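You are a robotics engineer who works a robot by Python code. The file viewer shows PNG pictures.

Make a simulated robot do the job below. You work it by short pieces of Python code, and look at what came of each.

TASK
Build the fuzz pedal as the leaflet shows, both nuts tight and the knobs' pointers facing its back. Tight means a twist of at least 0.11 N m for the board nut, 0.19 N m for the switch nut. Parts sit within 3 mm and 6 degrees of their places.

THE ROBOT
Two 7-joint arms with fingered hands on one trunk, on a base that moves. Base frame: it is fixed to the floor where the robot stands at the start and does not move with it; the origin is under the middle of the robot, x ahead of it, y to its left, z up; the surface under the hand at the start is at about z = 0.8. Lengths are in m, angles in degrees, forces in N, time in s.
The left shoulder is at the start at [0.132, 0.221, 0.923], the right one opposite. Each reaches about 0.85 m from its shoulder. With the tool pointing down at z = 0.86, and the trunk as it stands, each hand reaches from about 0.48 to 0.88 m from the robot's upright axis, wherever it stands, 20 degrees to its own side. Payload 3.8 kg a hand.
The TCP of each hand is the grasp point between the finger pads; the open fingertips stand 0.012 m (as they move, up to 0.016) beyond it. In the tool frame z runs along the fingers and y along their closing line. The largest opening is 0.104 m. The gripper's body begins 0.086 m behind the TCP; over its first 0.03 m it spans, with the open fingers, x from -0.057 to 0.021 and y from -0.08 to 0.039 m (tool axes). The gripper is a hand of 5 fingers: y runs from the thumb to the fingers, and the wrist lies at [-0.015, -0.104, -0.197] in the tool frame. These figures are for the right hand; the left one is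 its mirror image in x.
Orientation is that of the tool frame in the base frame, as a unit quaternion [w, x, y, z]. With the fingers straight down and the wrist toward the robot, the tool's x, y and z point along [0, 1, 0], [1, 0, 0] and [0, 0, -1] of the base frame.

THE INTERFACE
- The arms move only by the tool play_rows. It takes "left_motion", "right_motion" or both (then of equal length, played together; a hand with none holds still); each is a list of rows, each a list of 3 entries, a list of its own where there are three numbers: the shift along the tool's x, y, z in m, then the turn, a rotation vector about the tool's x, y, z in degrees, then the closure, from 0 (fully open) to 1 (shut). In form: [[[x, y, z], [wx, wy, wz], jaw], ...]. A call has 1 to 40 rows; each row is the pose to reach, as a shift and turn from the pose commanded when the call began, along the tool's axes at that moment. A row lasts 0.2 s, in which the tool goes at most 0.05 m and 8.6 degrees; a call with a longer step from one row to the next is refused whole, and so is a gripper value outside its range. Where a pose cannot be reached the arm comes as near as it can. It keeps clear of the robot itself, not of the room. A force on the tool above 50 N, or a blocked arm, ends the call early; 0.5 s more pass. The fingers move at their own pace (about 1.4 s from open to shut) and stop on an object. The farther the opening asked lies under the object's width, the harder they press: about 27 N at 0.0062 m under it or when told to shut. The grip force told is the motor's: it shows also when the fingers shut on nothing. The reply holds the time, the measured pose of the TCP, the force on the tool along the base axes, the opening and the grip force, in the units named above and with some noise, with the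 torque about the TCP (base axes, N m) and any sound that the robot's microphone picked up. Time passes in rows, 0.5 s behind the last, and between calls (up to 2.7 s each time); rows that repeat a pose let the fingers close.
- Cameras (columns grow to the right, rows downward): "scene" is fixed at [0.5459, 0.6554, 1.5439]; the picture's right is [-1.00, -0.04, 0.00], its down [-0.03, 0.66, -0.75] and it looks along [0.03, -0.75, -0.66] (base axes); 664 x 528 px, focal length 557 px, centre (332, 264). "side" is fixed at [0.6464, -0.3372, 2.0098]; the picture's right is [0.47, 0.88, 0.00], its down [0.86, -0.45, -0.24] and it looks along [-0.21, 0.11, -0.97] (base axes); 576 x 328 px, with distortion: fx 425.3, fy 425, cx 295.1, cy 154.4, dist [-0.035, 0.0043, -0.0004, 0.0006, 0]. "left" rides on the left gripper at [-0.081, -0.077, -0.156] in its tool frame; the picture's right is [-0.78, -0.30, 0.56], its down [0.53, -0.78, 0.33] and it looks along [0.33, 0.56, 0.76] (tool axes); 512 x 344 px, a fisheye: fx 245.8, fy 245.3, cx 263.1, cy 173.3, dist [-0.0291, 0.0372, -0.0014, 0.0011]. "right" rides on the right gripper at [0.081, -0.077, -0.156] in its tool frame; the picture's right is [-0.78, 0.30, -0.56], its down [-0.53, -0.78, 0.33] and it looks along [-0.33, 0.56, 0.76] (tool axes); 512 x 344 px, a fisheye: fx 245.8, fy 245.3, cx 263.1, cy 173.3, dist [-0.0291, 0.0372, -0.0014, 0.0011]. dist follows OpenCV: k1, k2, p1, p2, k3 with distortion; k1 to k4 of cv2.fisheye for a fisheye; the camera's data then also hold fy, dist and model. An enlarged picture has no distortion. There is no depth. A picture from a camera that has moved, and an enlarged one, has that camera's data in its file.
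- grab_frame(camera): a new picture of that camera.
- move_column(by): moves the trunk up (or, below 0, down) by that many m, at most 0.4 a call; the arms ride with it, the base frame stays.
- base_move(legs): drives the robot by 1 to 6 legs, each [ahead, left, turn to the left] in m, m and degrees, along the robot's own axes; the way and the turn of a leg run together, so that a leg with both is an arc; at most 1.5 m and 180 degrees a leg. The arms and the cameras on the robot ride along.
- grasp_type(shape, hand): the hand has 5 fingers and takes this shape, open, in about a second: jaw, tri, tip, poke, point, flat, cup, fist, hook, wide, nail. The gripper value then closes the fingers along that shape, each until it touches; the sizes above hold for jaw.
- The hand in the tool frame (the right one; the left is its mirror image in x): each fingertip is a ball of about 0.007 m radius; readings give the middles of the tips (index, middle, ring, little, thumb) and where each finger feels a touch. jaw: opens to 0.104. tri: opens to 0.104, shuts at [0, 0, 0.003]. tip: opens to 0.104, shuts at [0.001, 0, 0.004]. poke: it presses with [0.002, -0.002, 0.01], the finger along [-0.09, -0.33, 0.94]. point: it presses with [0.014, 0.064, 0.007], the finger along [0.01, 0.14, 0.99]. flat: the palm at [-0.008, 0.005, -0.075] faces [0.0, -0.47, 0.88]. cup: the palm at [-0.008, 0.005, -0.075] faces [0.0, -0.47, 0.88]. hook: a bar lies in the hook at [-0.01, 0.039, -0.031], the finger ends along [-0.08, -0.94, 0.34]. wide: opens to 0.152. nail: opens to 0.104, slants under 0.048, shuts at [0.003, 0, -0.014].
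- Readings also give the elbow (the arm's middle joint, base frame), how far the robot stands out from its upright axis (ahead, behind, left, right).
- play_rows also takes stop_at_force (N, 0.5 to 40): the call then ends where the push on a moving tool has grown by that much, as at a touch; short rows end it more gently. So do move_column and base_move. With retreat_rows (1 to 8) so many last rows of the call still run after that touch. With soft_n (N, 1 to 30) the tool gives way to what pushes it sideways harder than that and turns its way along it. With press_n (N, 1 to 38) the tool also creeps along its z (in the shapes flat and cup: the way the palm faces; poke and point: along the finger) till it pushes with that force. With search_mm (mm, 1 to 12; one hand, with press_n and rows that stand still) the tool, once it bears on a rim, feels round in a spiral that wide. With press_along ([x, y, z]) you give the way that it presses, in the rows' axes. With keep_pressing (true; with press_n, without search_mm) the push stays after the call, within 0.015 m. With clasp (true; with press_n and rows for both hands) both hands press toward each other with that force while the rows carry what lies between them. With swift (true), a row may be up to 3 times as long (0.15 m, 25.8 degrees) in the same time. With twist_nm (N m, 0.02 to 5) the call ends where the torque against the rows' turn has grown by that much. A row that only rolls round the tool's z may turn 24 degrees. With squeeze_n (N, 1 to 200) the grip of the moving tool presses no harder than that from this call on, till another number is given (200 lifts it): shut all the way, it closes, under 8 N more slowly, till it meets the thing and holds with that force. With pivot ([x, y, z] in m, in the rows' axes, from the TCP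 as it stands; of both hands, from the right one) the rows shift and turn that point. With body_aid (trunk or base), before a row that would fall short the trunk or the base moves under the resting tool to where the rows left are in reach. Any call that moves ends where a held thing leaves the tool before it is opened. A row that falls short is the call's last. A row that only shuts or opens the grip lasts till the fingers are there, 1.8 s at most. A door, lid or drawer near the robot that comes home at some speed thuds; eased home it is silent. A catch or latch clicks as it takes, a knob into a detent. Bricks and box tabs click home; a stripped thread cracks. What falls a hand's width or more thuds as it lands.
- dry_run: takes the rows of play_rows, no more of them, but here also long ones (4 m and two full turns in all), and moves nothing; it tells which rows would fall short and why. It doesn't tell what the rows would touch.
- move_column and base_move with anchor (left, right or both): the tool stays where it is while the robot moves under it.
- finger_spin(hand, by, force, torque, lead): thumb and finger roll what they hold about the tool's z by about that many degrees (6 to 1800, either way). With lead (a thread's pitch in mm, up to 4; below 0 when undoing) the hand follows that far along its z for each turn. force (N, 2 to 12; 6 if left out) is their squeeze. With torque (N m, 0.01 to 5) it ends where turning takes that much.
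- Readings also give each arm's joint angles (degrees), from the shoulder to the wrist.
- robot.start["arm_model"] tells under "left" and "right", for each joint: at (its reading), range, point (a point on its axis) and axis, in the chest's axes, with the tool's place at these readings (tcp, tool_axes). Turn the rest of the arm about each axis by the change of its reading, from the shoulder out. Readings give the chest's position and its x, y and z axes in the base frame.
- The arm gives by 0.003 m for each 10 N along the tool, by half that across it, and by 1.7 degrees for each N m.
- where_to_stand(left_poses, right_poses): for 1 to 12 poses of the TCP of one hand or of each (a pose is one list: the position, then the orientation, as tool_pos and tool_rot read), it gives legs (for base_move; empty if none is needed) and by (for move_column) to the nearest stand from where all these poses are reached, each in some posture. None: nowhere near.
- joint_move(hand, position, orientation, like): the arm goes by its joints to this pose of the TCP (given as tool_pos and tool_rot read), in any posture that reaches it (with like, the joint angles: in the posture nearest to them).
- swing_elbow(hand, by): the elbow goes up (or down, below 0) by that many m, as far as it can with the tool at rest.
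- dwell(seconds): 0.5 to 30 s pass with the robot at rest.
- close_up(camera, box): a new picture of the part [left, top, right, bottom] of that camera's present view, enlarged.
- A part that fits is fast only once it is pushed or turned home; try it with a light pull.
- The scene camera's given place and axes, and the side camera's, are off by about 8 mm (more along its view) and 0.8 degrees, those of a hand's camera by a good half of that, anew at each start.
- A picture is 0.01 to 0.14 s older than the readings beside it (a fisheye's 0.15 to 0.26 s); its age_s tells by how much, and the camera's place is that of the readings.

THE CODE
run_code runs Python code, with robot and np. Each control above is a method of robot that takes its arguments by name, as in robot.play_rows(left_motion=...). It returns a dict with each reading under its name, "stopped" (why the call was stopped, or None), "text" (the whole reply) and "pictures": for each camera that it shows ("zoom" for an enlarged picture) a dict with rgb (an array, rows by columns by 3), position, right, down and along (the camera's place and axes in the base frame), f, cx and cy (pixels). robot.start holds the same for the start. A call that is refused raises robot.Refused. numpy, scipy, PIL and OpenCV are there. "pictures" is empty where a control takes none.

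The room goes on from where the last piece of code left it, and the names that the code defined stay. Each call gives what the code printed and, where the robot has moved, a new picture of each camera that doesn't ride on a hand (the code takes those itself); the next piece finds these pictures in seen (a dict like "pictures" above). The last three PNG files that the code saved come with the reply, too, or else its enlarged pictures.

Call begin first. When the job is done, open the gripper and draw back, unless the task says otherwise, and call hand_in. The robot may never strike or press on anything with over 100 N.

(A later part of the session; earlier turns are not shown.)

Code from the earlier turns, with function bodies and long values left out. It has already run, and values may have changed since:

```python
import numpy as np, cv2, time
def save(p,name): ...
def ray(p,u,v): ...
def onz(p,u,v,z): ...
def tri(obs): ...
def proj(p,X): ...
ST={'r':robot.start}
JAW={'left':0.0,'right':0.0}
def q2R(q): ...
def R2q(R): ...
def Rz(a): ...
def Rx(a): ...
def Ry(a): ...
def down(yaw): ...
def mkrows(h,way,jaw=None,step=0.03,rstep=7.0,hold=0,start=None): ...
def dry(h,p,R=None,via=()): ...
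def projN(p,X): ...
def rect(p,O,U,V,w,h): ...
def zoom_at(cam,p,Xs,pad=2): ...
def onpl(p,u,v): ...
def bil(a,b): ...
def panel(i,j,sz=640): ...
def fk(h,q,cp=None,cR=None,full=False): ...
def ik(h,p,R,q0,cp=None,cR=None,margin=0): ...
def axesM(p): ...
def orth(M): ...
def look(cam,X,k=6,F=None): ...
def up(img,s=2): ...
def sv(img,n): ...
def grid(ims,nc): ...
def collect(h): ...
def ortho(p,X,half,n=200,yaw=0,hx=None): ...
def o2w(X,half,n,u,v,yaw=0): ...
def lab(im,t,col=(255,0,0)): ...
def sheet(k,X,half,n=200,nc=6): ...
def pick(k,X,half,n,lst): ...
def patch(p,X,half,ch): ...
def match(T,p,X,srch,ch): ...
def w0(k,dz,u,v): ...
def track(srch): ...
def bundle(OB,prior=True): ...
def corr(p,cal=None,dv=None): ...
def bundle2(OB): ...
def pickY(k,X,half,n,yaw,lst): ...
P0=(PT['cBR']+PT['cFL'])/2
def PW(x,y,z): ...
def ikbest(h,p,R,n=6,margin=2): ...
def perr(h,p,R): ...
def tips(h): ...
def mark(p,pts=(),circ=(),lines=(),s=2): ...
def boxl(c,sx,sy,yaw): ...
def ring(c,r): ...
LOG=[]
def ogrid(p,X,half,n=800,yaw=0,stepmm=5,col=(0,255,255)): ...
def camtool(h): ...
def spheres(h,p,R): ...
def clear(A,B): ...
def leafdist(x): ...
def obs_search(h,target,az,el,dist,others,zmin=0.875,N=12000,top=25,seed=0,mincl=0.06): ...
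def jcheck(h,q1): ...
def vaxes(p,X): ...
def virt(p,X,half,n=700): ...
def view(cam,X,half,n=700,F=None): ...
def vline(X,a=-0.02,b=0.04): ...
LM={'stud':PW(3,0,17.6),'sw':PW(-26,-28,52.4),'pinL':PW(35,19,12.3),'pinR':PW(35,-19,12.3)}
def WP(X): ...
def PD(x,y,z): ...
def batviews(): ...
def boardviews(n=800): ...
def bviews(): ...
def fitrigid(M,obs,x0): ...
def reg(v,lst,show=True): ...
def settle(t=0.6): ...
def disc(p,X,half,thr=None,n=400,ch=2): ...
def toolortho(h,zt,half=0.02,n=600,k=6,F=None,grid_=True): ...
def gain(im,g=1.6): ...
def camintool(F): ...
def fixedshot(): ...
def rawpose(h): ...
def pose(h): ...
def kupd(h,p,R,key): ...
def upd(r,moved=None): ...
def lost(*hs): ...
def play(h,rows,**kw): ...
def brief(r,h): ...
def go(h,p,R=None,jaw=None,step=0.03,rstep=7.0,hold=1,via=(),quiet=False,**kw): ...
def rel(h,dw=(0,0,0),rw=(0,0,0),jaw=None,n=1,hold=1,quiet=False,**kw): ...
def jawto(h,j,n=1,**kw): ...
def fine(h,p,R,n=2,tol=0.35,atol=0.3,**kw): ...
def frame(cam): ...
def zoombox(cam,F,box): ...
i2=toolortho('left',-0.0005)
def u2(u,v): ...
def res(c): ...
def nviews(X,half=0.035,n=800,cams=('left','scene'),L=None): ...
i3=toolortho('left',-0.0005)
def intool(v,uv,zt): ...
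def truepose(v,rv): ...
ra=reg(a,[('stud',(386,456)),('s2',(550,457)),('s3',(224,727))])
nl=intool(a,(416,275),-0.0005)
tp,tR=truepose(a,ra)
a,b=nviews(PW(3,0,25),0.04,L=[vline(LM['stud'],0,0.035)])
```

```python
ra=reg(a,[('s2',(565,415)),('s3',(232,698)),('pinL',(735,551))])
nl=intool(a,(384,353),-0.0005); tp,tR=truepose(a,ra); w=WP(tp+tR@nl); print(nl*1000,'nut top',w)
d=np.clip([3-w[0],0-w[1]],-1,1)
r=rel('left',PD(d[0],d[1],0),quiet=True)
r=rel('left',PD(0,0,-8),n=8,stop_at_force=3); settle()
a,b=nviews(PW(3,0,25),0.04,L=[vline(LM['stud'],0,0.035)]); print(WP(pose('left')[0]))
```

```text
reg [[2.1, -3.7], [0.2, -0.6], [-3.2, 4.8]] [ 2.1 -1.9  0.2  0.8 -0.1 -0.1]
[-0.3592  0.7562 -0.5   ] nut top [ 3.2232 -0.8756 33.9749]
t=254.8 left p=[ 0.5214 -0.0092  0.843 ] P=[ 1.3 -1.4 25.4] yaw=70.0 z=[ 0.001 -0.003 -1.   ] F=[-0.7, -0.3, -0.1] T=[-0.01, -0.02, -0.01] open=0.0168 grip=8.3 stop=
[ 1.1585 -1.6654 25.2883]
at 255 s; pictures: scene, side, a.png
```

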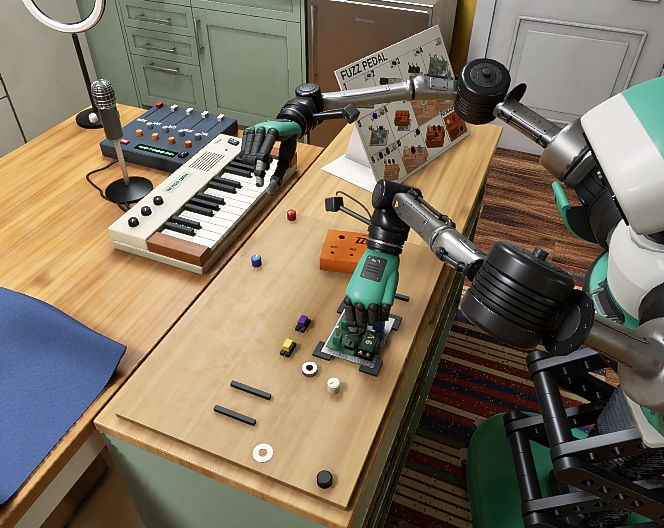

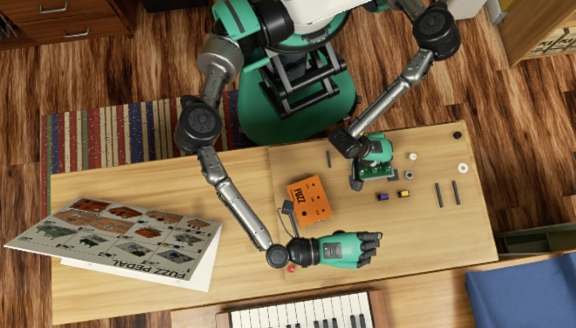

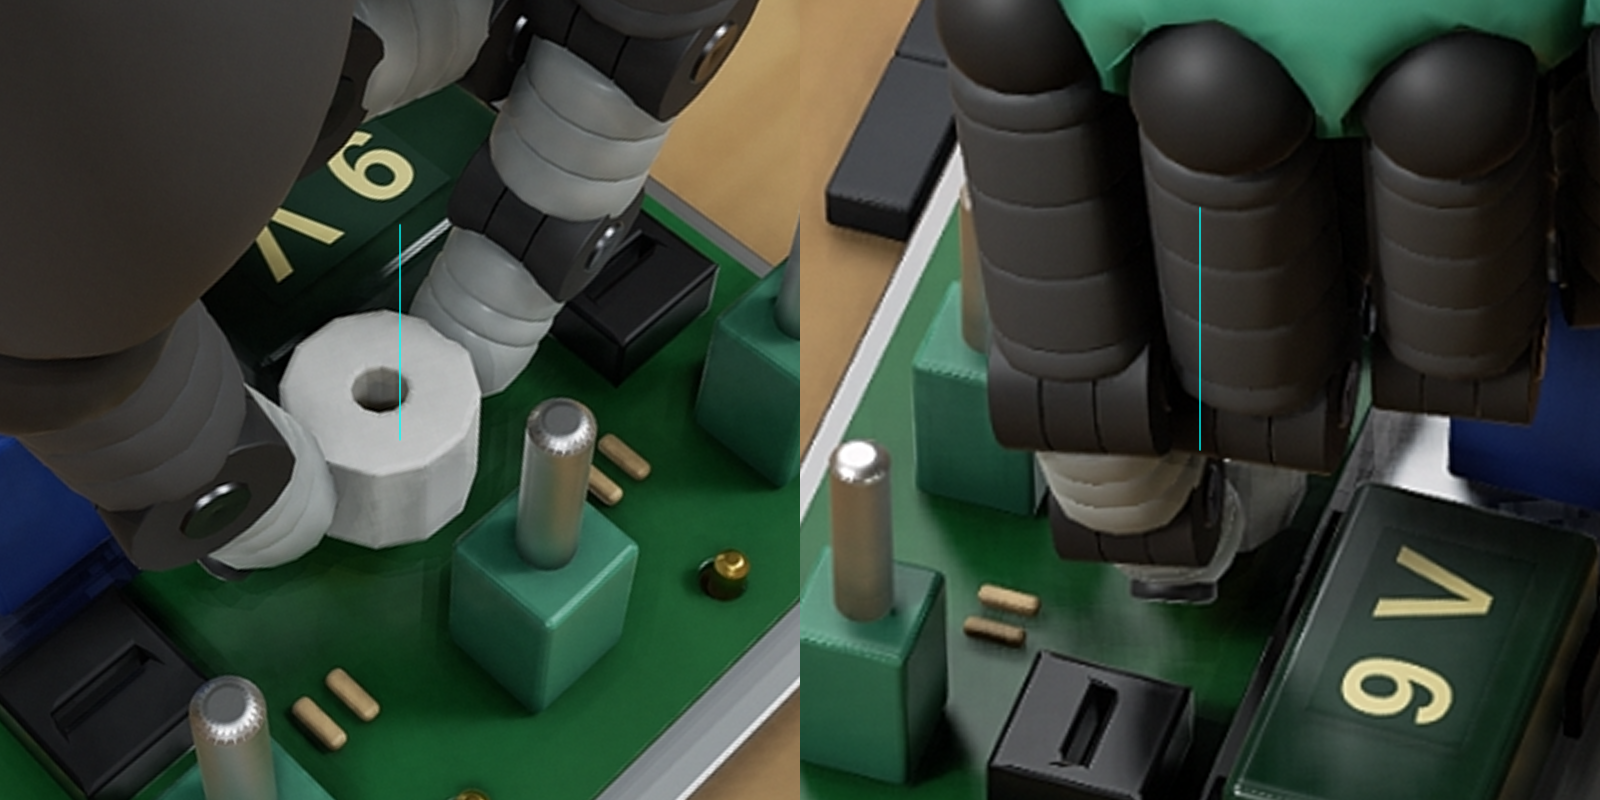

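```python
r=rel('left',PD(0,0,-6),n=8,stop_at_force=2.5); print(r['text'][:0]); settle(); brief(ST['r'],'left')
a,b=nviews(PW(3,0,25),0.04); print(WP(pose('left')[0]), ST['r']['left_fingertips'])
```

```text
t=258.0 left p=[ 0.5206 -0.0075  0.8395] P=[ 0.  -0.1 21.9] yaw=70.1 z=[ 0.002 -0.002 -1.   ] F=[0.5, 1.0, 0.5] T=[0.01, -0.03, -0.02] open=0.0173 grip=7.9 stop=stopped in row 9 (left hand): the force on the tool changed by as much

t=258.6 left p=[ 0.5206 -0.0075  0.8395] P=[ 0.  -0.1 21.9] yaw=70.1 z=[ 0.002 -0.002 -1.   ] F=[0.23, 0.77, 0.89] T=[0.03, 0.0, 0.01] open=0.0173 grip=8.5 stop=
[ 0.9885 -0.5932 21.5838] [[-0.0009, 0.0151, 0.0043], [0.008, -0.0019, -0.0596], [0.0252, -0.0038, -0.0665], [0.0369, -0.0049, -0.0708], [-0.0008, -0.016, 0.0031]]
at 259 s; pictures: scene, side, a.png
```

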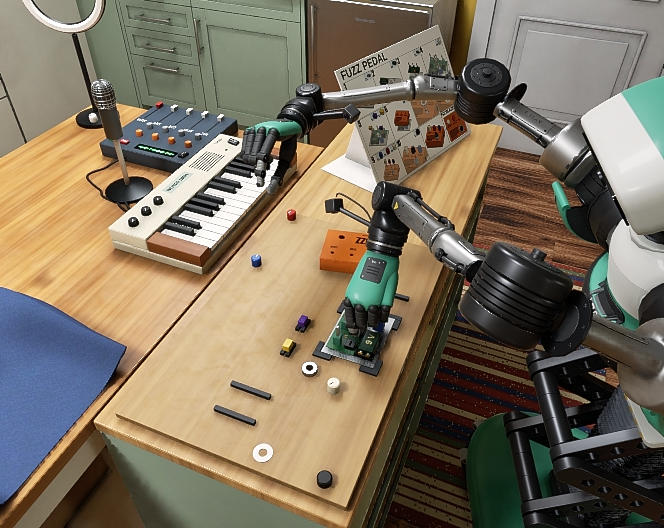

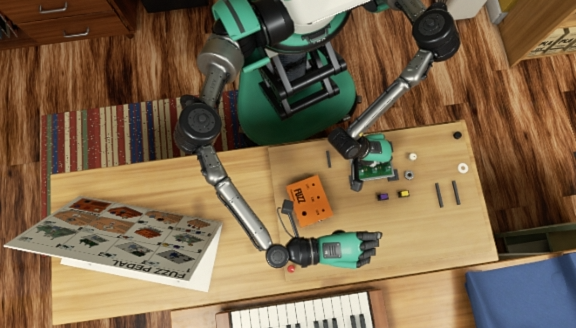

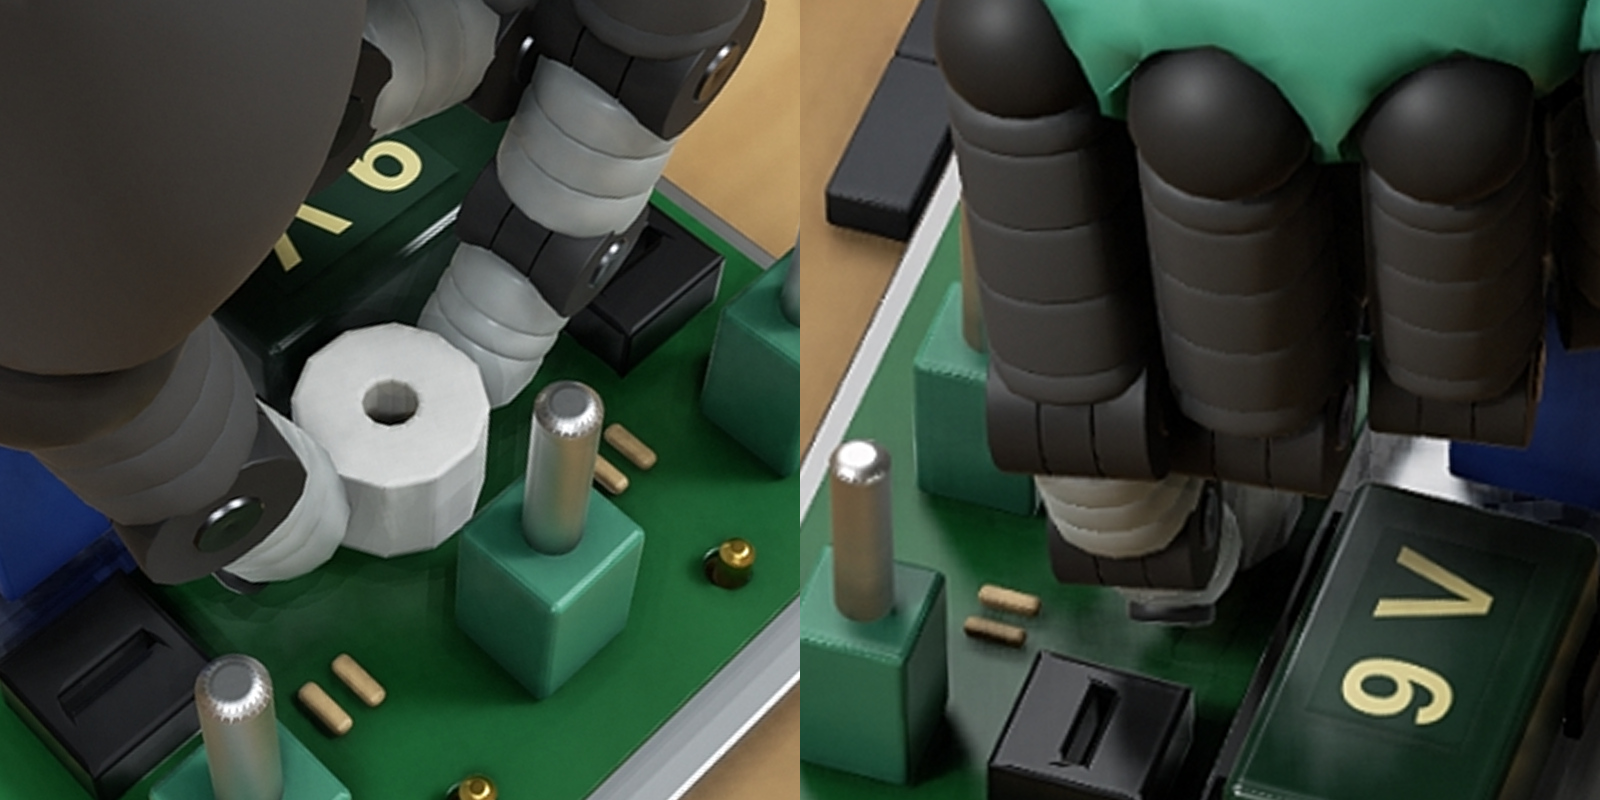

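```python
def spin(h,**kw):
    r=robot.finger_spin(hand=h,**kw); lost(h); upd(r); brief(r,h); print(r['stopped']); return r
r=spin('left',by=360,force=6,torque=0.06,lead=0.8); print(r['text']); settle()
a,b=nviews(PW(3,0,25),0.04)
```

```text
extra: {'fingers rolled': 360.0, 'strokes': 11}
t=281.0 left p=[ 0.5214 -0.0095  0.8384] P=[ 1.4 -1.7 20.8] yaw=70.1 z=[ 0.002 -0.002 -1.   ] F=[0.2, 0.8, 0.9] T=[0.01, 0.04, 0.0] open=0.0273 grip=0.1 stop=
None
t: 281.0
left_tool_pos: [0.5214, -0.0096, 0.8383]
left_tool_rot: [0.001, 0.173, 0.985, -0.001]
left_ft_force: [0.2, 0.8, 0.9]
left_ft_torque: [0.01, 0.04, 0.0]
left_opening: 0.0273
left_gripper_force: 0.1
left_shape: tip
left_fingertips: [[-0.0003, 0.0195, 0.0039], [0.008, -0.0025, -0.0511], [0.0247, -0.0054, -0.0599], [0.037, -0.0071, -0.066], [-0.0009, -0.0198, 0.0019]]
left_joint angles: [132.1, -1.6, -113.3, 82.1, 97.6, -103.2, 145.4]
left_elbow: [0.3692, 0.1806, 1.1199]
right_tool_pos: [0.6877, -0.1489, 1.027]
right_tool_rot: [-0.008, 0.212, 0.881, 0.422]
right_ft_force: [-0.2, -0.1, -0.4]
right_ft_torque: [-0.01, 0.03, 0.03]
right_opening: 0.021
right_gripper_force: 0.0
right_shape: tip
right_fingertips: [[0.0001, 0.0169, 0.0035], [-0.0088, -0.0041, -0.047], [-0.0254, -0.0068, -0.055], [-0.0357, -0.0076, -0.0609], [0.0001, -0.0191, 0.0034]]
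right_joint angles: [131.8, 43.3, -124.3, 60.7, -156.6, -58.3, -83.4]
right_elbow: [0.3086, -0.4097, 1.0869]
trunk travel left (down, up): [-0.108, 0.349]
robot x, y, heading: [-0.0007, -0.0001, -0.4]
stands out: [0.743, 0.322, 0.306, 0.458]
chest position: [0.0509, 0.013, 1.0249]
chest axes: [[0.9526, -0.0111, -0.3042], [0.0073, 0.9999, -0.0136], [0.3043, 0.0107, 0.9525]]
fingers rolled: 360.0
strokes: 11
at 282 s; pictures: scene, side, a.png
```

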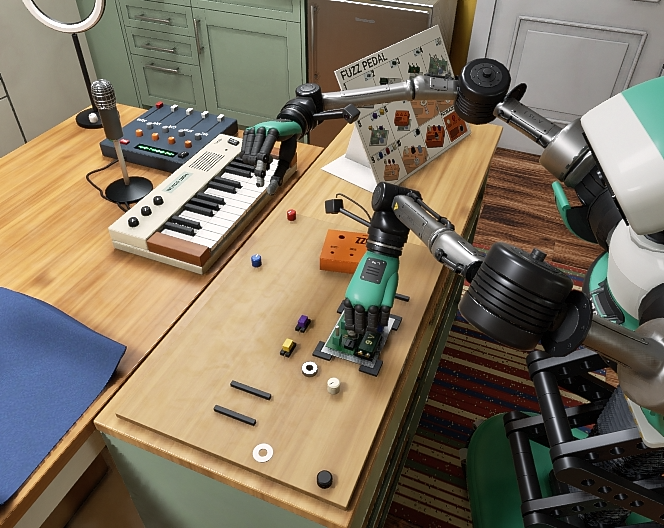

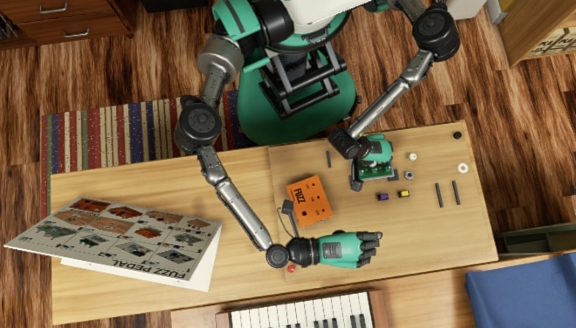

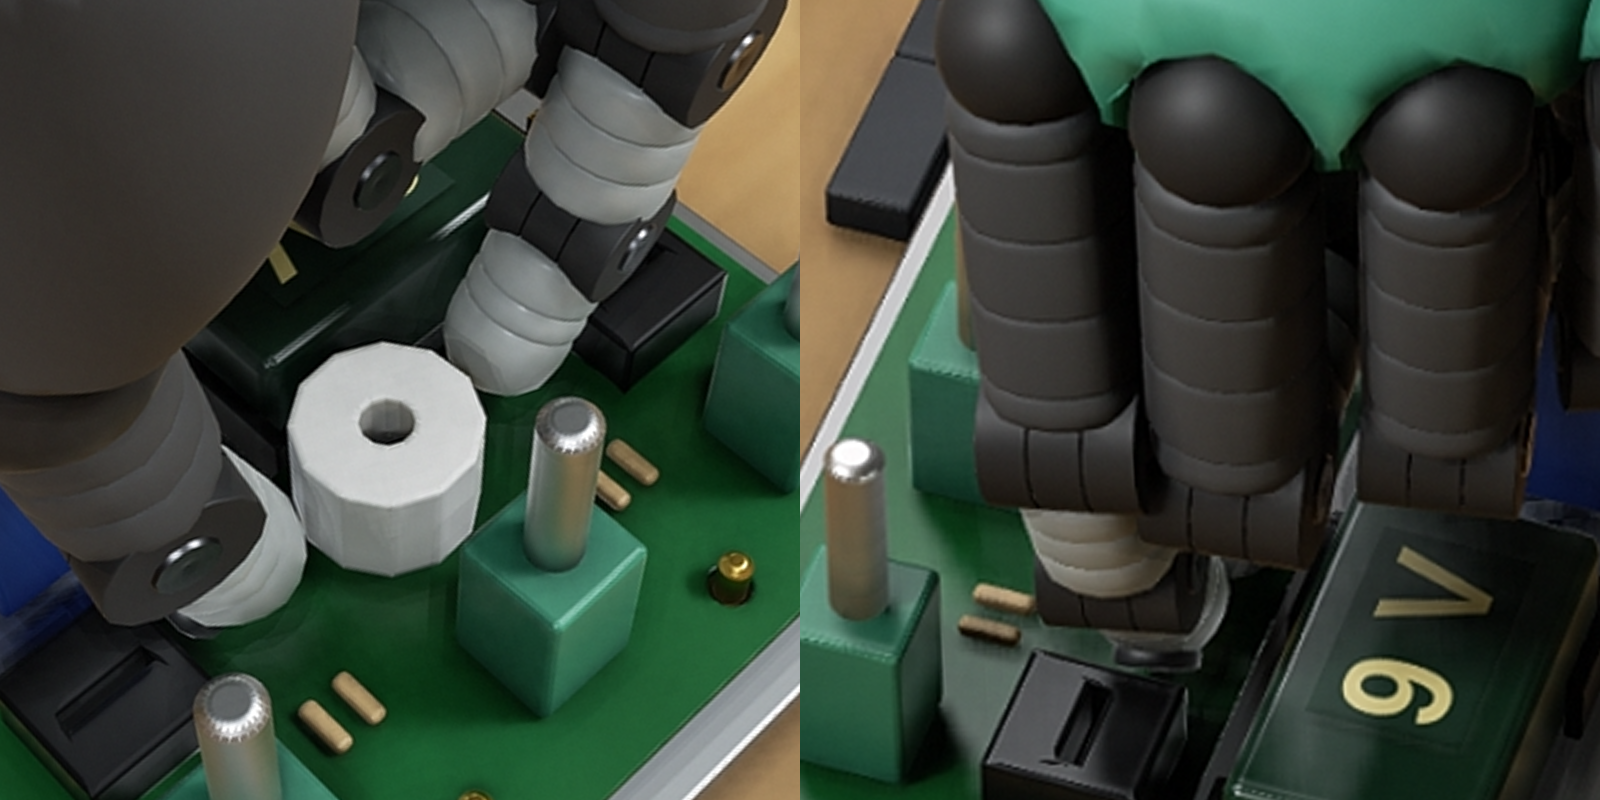

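```python
print(intool(a,(387,421),-0.0005)*1000, WP(onz(a,387,421,P0[2]+0.0212)))
nl=intool(a,(387,421),-0.0005); p,R=pose('left'); rel('left',R@np.array([nl[0],nl[1],0])*0.8)
r=spin('left',by=720,force=6,torque=0.06,lead=0.6); settle()
a,b=nviews(PW(3,0,25),0.04)
```

```text
[-0.4739  0.6751 -0.5   ] [ 2.1219 -0.9182 21.2   ]
t=283.1 left p=[ 0.5223 -0.0093  0.8387] P=[ 2.2 -1.2 21.1] yaw=70.1 z=[ 0.002 -0.002 -1.   ] F=[-1.5, -0.3, -0.1] T=[-0.01, -0.02, 0.07] open=0.0155 grip=7.8 stop=
  extra: {'fingers rolled': 687.0, 'strokes': 19}
t=340.9 left p=[ 0.5203 -0.0076  0.8362] P=[-0.2 -0.3 18.6] yaw=51.4 z=[ 0.008 -0.005 -1.   ] F=[-0.39, 0.29, 1.11] T=[0.01, -0.01, 0.01] open=0.024 grip=0.0 stop=the twist at the wrist rose to the torque asked for
the twist at the wrist rose to the torque asked for
at 341 s; pictures: scene, side, a.png
```

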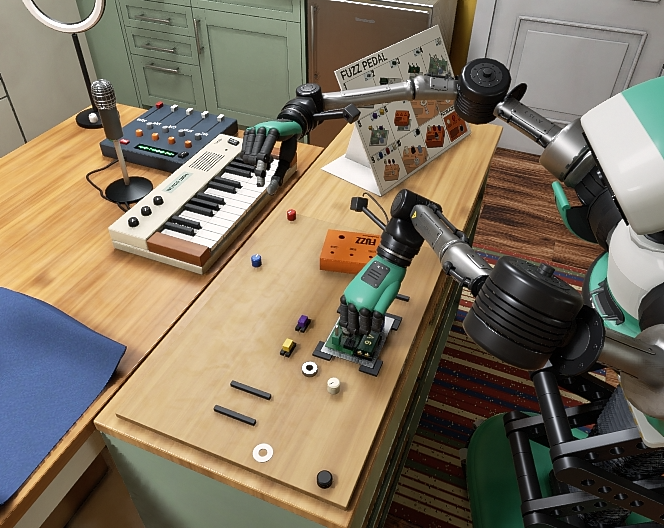

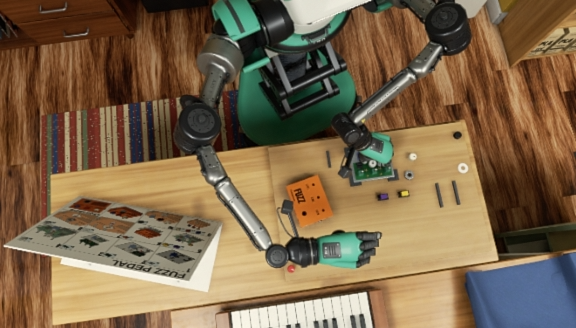

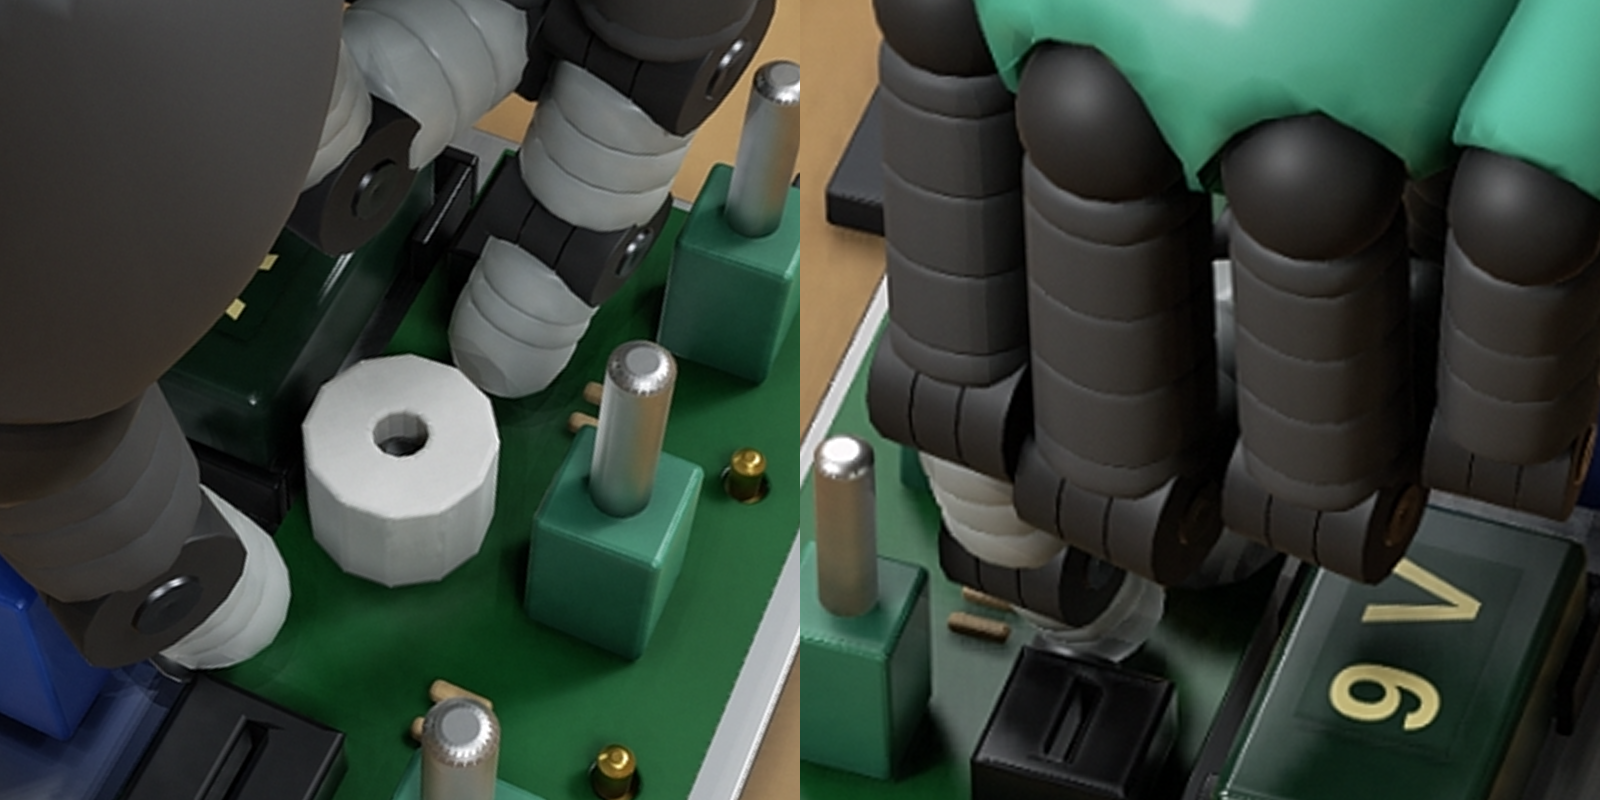

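```python
JAW['left']=0.755
def spin(h,**kw):
    r=robot.finger_spin(hand=h,**kw); lost(h); upd(r); JAW[h]=round(1-r[h+'_opening']/0.104,3); brief(r,h); print(r['stopped']); return r
N=onz(a,401,433,P0[2]+0.0206); print(WP(N), intool(a,(401,433),-0.0015)*1000)
p,R=pose('left'); c=p+R@intool(a,(401,433),-0.0015)
go('left',[c[0],c[1],P0[2]+0.0205],down(78),rstep=5,stop_at_force=4); settle()
i3=toolortho('left',0.0,0.025,800); sv(i3,'a.png'); print(ST['r']['left_fingertips'],ST['r']['left_opening'])
```

```text
[ 3.5984 -0.8949 20.6   ] [-2.455   1.1625 -1.5   ]
t=343.7 left p=[ 0.5229 -0.0096  0.8374] P=[ 2.9 -1.3 19.8] yaw=75.9 z=[ 0.002 -0.002 -1.   ] F=[-0.5, -0.8, 2.9] T=[0.02, -0.02, -0.01] open=0.025 grip=0.0 stop=stopped in row 7 (left hand): the force on the tool changed by as much
[[0.0003, 0.0198, 0.0043], [0.0077, -0.0045, -0.0479], [0.0251, -0.0068, -0.0548], [0.0362, -0.0095, -0.0621], [0.0, -0.0204, 0.0031]] 0.0246
at 344 s; pictures: scene, side, a.png
```

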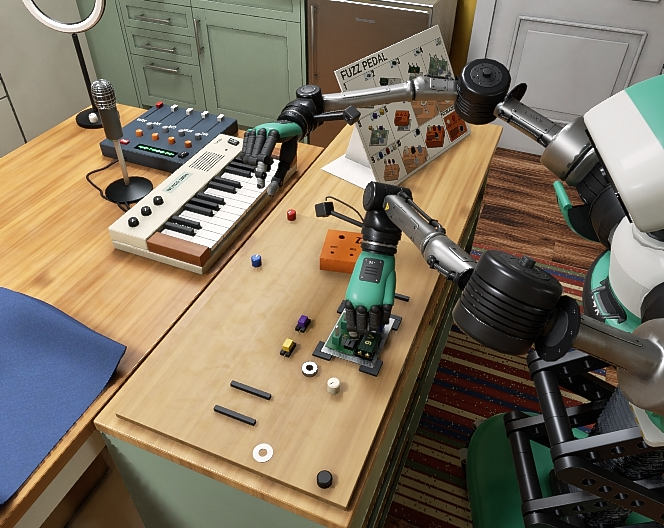

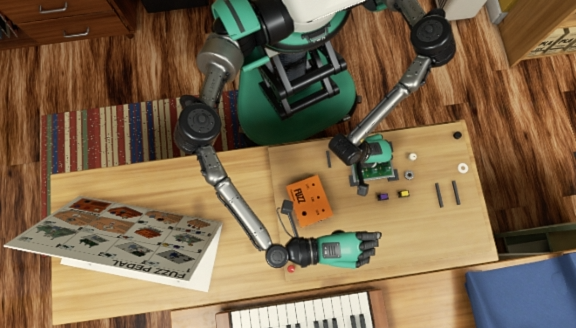

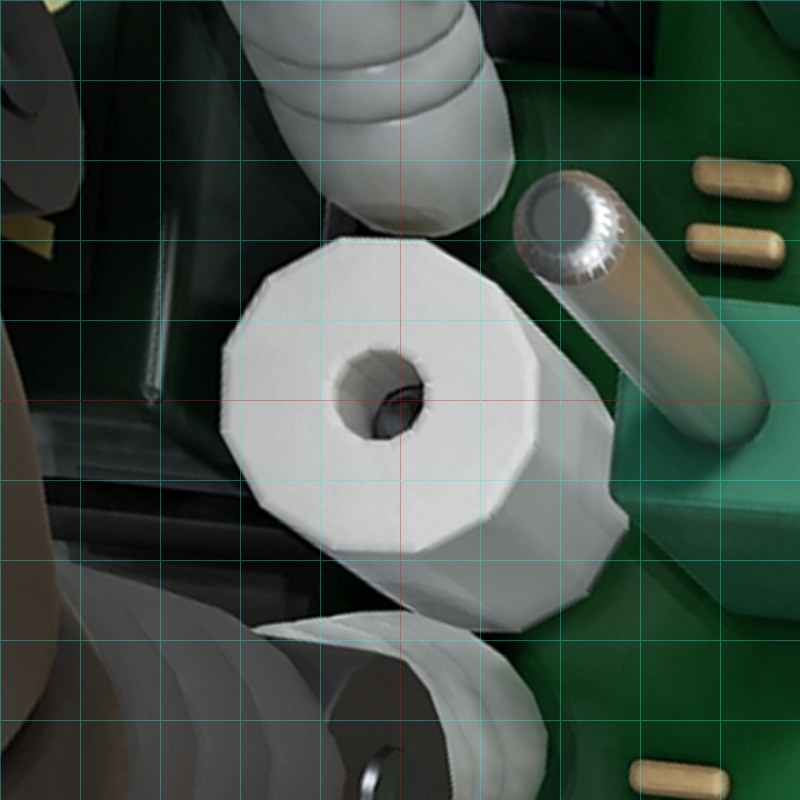

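```python
for l in LOG[-3:]: print(l['t'],l.get('left_touch'),l.get('left_mean force'),l['left_ft_force'],l['left_ft_torque'])
p,R=pose('left')
for t in ST['r'].get('left_touch') or []:
    if t: print(WP(p+R@np.array(t)))
s=robot.close_up(camera='scene',box=[335,300,410,365])['pictures']['zoom']; sv(up(s['rgb'],1.5),'a.png')
v=view('right',PW(-10,-15,35),0.06,800); sv(v['rgb'],'b.png')
```

```text
341.4 [[-0.0012, 0.0252, 0.0107], None, None, None, [0.0049, -0.0314, -0.0081]] [1.89, -1.14, 2.22] [1.8, -2.2, 2.5] [-0.01, -0.03, 0.02]
343.7 [[-0.003, 0.0222, 0.0122], None, None, None, None] None [-0.5, -0.8, 2.9] [0.02, -0.02, -0.01]
344.3 [[-0.0025, 0.0218, 0.0116], None, None, None, None] [0.34, 0.57, 3.37] [0.8, 1.1, 2.4] [0.03, -0.02, -0.03]
[ 2.0931 20.9326  7.9189]
at 344 s; pictures: a.png, b.png
```

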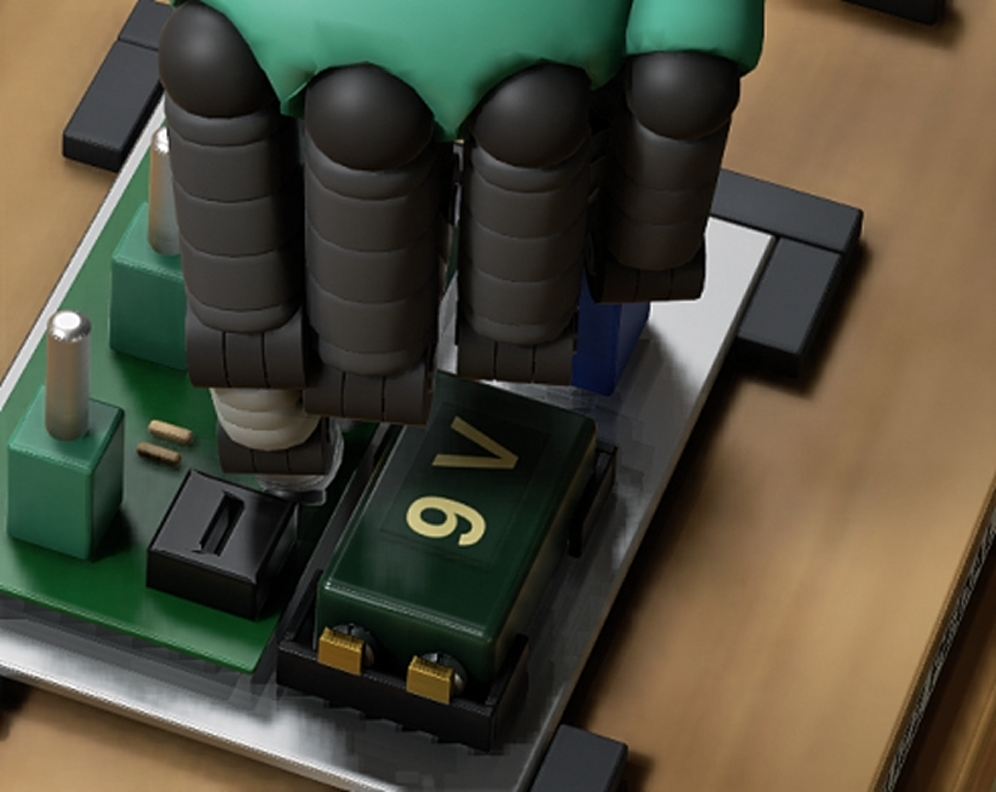

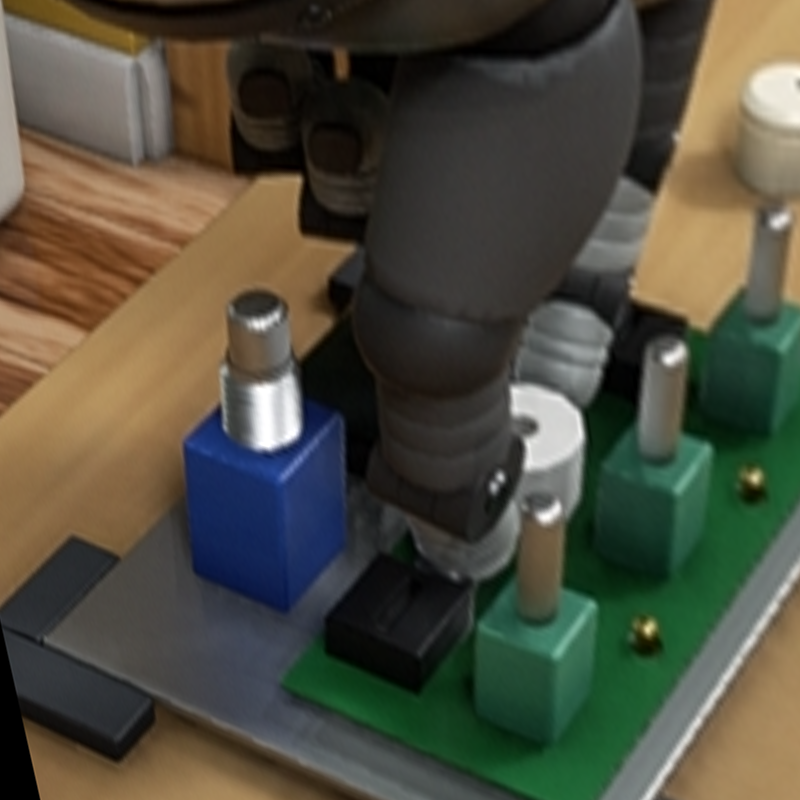

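```python
r=rel('left',[0,0,0.002],hold=3); print(r.get('left_touch'))
def meanT(h,n=8):
    T=[];Fm=[]
    for i in range(n):
        r=upd(robot.dwell(seconds=0.5)); T.append(r[h+'_ft_torque']); Fm.append(r[h+'_mean force'])
    return np.mean(T,0).round(3),np.mean(Fm,0).round(2)
print('free',meanT('left',6))
r=jawto('left',1.0,4,squeeze_n=20); brief(r,'left'); print(r['left_fingertips'],r.get('left_touch'))
print('gripped',meanT('left',6))
ia=toolortho('left',0.0,0.025,600)
r=rel('left',rw=[0,0,-12],n=8,twist_nm=0.15); print(r['stopped'],r['left_fingertips'],r.get('left_touch'))
print('turned',meanT('left',6))
ib=toolortho('left',0.0,0.025,600); sv(np.hstack([ia,ib]),'a.png')
```

```text
t=345.1 left p=[ 0.5226 -0.0094  0.8381] P=[ 2.5 -1.2 20.5] yaw=77.4 z=[-0.    -0.003 -1.   ] F=[-0.03, 0.08, -0.24] T=[0.02, -0.02, -0.03] open=0.0246 grip=0.1 stop=
None
free (array([ 0.005, -0.005,  0.002]), array([ 0.04, -0.01,  0.05]))
t=350.0 left p=[ 0.5227 -0.0095  0.8375] P=[ 2.7 -1.2 19.9] yaw=77.5 z=[-0.    -0.004 -1.   ] F=[-0.09, 0.07, 0.09] T=[0.0, 0.01, -0.02] open=0.0133 grip=20.2 stop=
[[-0.0002, 0.0133, 0.0045], [0.0079, -0.003, -0.0582], [0.0257, -0.0057, -0.0639], [0.0357, -0.0057, -0.0702], [-0.0003, -0.0145, 0.003]] [[0.0005, 0.0083, 0.0038], None, None, None, [-0.0001, -0.0102, 0.0032]]
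gripped (array([-0.002,  0.002, -0.01 ]), array([ 0.01,  0.08, -0.06]))
t=355.4 left p=[ 0.5225 -0.0094  0.8373] P=[ 2.5 -1.2 19.7] yaw=65.6 z=[-0.002 -0.004 -1.   ] F=[-0.6, 1.7, 0.6] T=[0.01, 0.05, 0.06] open=0.0133 grip=19.9 stop=
None [[-0.0002, 0.0133, 0.0045], [0.009, -0.0022, -0.0586], [0.0247, -0.0058, -0.0652], [0.0368, -0.0057, -0.0704], [-0.0032, -0.0152, 0.0035]] [[-0.0005, 0.0096, 0.0039], None, None, None, [-0.0021, -0.0101, 0.0033]]
turned (array([0.017, 0.013, 0.113]), array([-1.  ,  0.68, -0.02]))
at 358 s; pictures: scene, side, a.png
```

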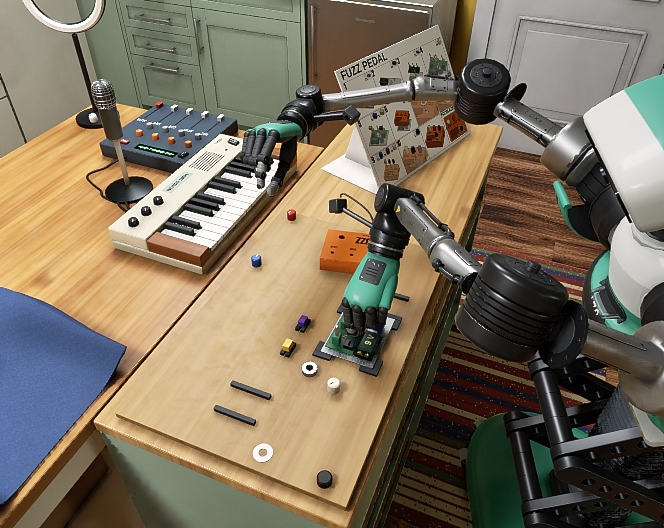

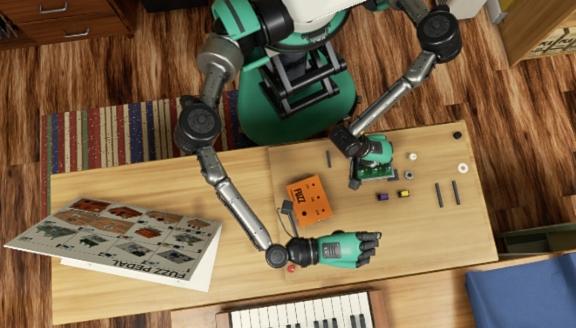

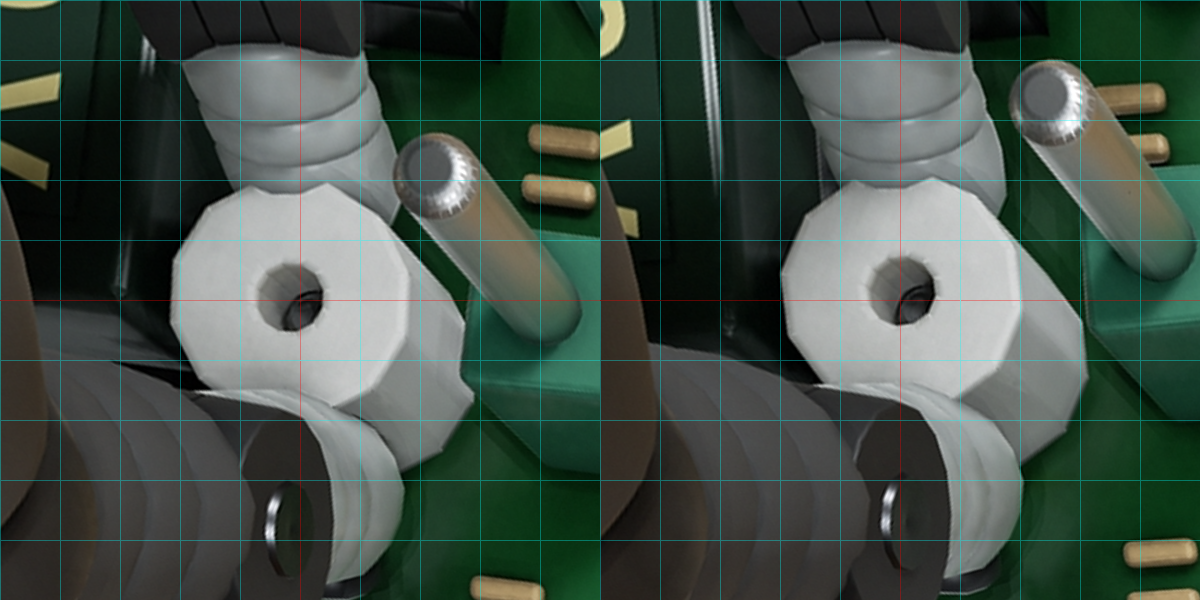

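```python
ims=[]
for i in range(4):
    r=rel('left',rw=[0,0,-3],n=3,squeeze_n=26,quiet=True)
    T,Fm=meanT('left',8); print(round(np.degrees(np.arctan2(pose('left')[1][1,1],pose('left')[1][0,1])),1),T,Fm,ST['r']['left_fingertips'][0],ST['r']['left_fingertips'][4],ST['r'].get('left_touch'),ST['r']['left_gripper_force'])
    ims.append(toolortho('left',0.0,0.025,500))
    if T[2]>0.165: break
sv(grid(ims,2),'a.png')
```

```text
62.9 [-0.009  0.004  0.096] [-0.   -0.86  0.09] [-0.0013, 0.013, 0.0048] [-0.0004, -0.0141, 0.0033] [[-0.0012, 0.0096, 0.0042], None, None, None, [-0.0001, -0.0095, 0.0029]] 25.6
59.8 [ 0.01  -0.006  0.14 ] [-0.8   0.81  0.01] [-0.0013, 0.013, 0.0048] [-0.0002, -0.0142, 0.0029] [[-0.0013, 0.0101, 0.0036], None, None, None, [0.0009, -0.0097, 0.0033]] 26.3
56.8 [ 0.024 -0.     0.138] [ 1.87  1.19 -0.06] [-0.001, 0.0127, 0.0045] [-0.0002, -0.0142, 0.0029] [[-0.0013, 0.0107, 0.0038], None, None, None, [-0.0002, -0.0102, 0.0027]] 26.2
53.8 [ 0.01  -0.01   0.161] [ 2.05 -1.29  0.01] [-0.001, 0.0127, 0.0045] [-0.0002, -0.0142, 0.0029] [[-0.0007, 0.0097, 0.0037], None, None, None, [0.0002, -0.0102, 0.004]] 26.1
at 379 s; pictures: scene, side, a.png
```

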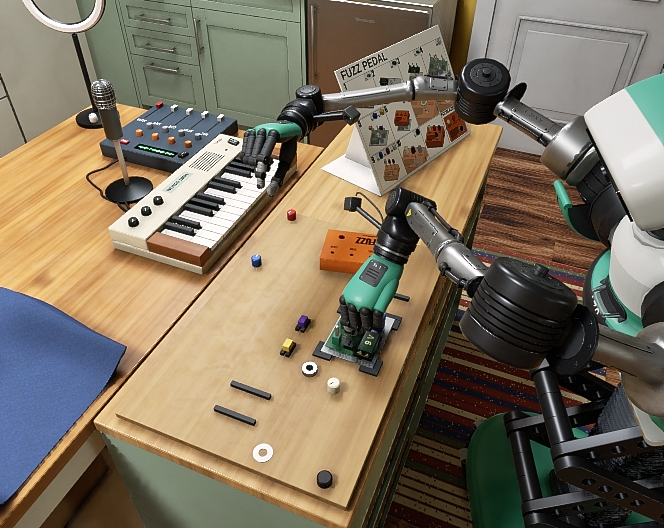

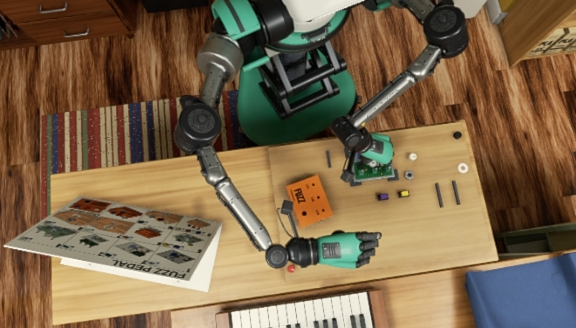

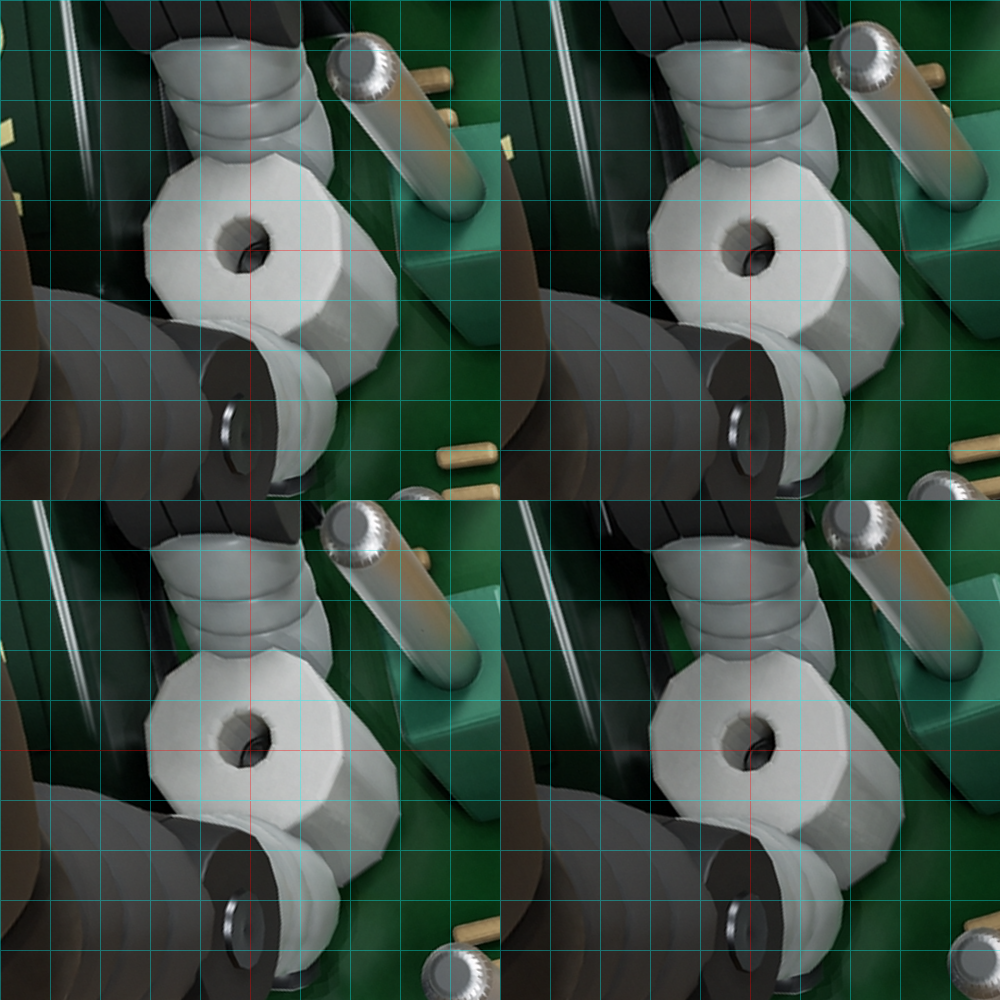

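```python
r=rel('left',rw=[0,0,-2],n=3,quiet=True); T,Fm=meanT('left',12); print(T,Fm,ST['r'].get('left_touch'))
r=jawto('left',0.77,2); brief(r,'left'); print(r.get('left_touch'),meanT('left',4))
r=rel('left',[0,0,0.015],n=4,stop_at_force=5)
r=rel('left',[0,0,0.055],n=5); settle()
a,b=nviews(PW(3,0,20),0.06)
```

```text
[ 0.014 -0.017  0.16 ] [-0.12 -1.39 -0.03] [[-0.0012, 0.01, 0.0042], None, None, None, [0.0001, -0.0102, 0.0026]]
t=387.6 left p=[ 0.5236 -0.0086  0.8386] P=[ 3.1 -0.1 21. ] yaw=51.8 z=[-0.002 -0.    -1.   ] F=[-0.13, -0.37, -0.54] T=[0.0, 0.0, 0.02] open=0.0235 grip=0.0 stop=
None (array([-0.01 ,  0.002, -0.008]), array([-0.05,  0.1 , -0.24]))
t=391.2 left p=[ 0.5228 -0.0088  0.8533] P=[ 2.5 -0.6 35.8] yaw=51.8 z=[-0.001 -0.    -1.   ] F=[0.4, 0.7, 0.3] T=[0.03, 0.0, 0.02] open=0.0235 grip=0.0 stop=
t=392.6 left p=[ 0.5228 -0.0084  0.9082] P=[ 2.4 -0.2 90.6] yaw=51.8 z=[-0.001 -0.001 -1.   ] F=[-0.3, 1.0, 1.0] T=[0.0, -0.05, 0.03] open=0.0235 grip=0.1 stop=
at 393 s; pictures: scene, side, a.png
```

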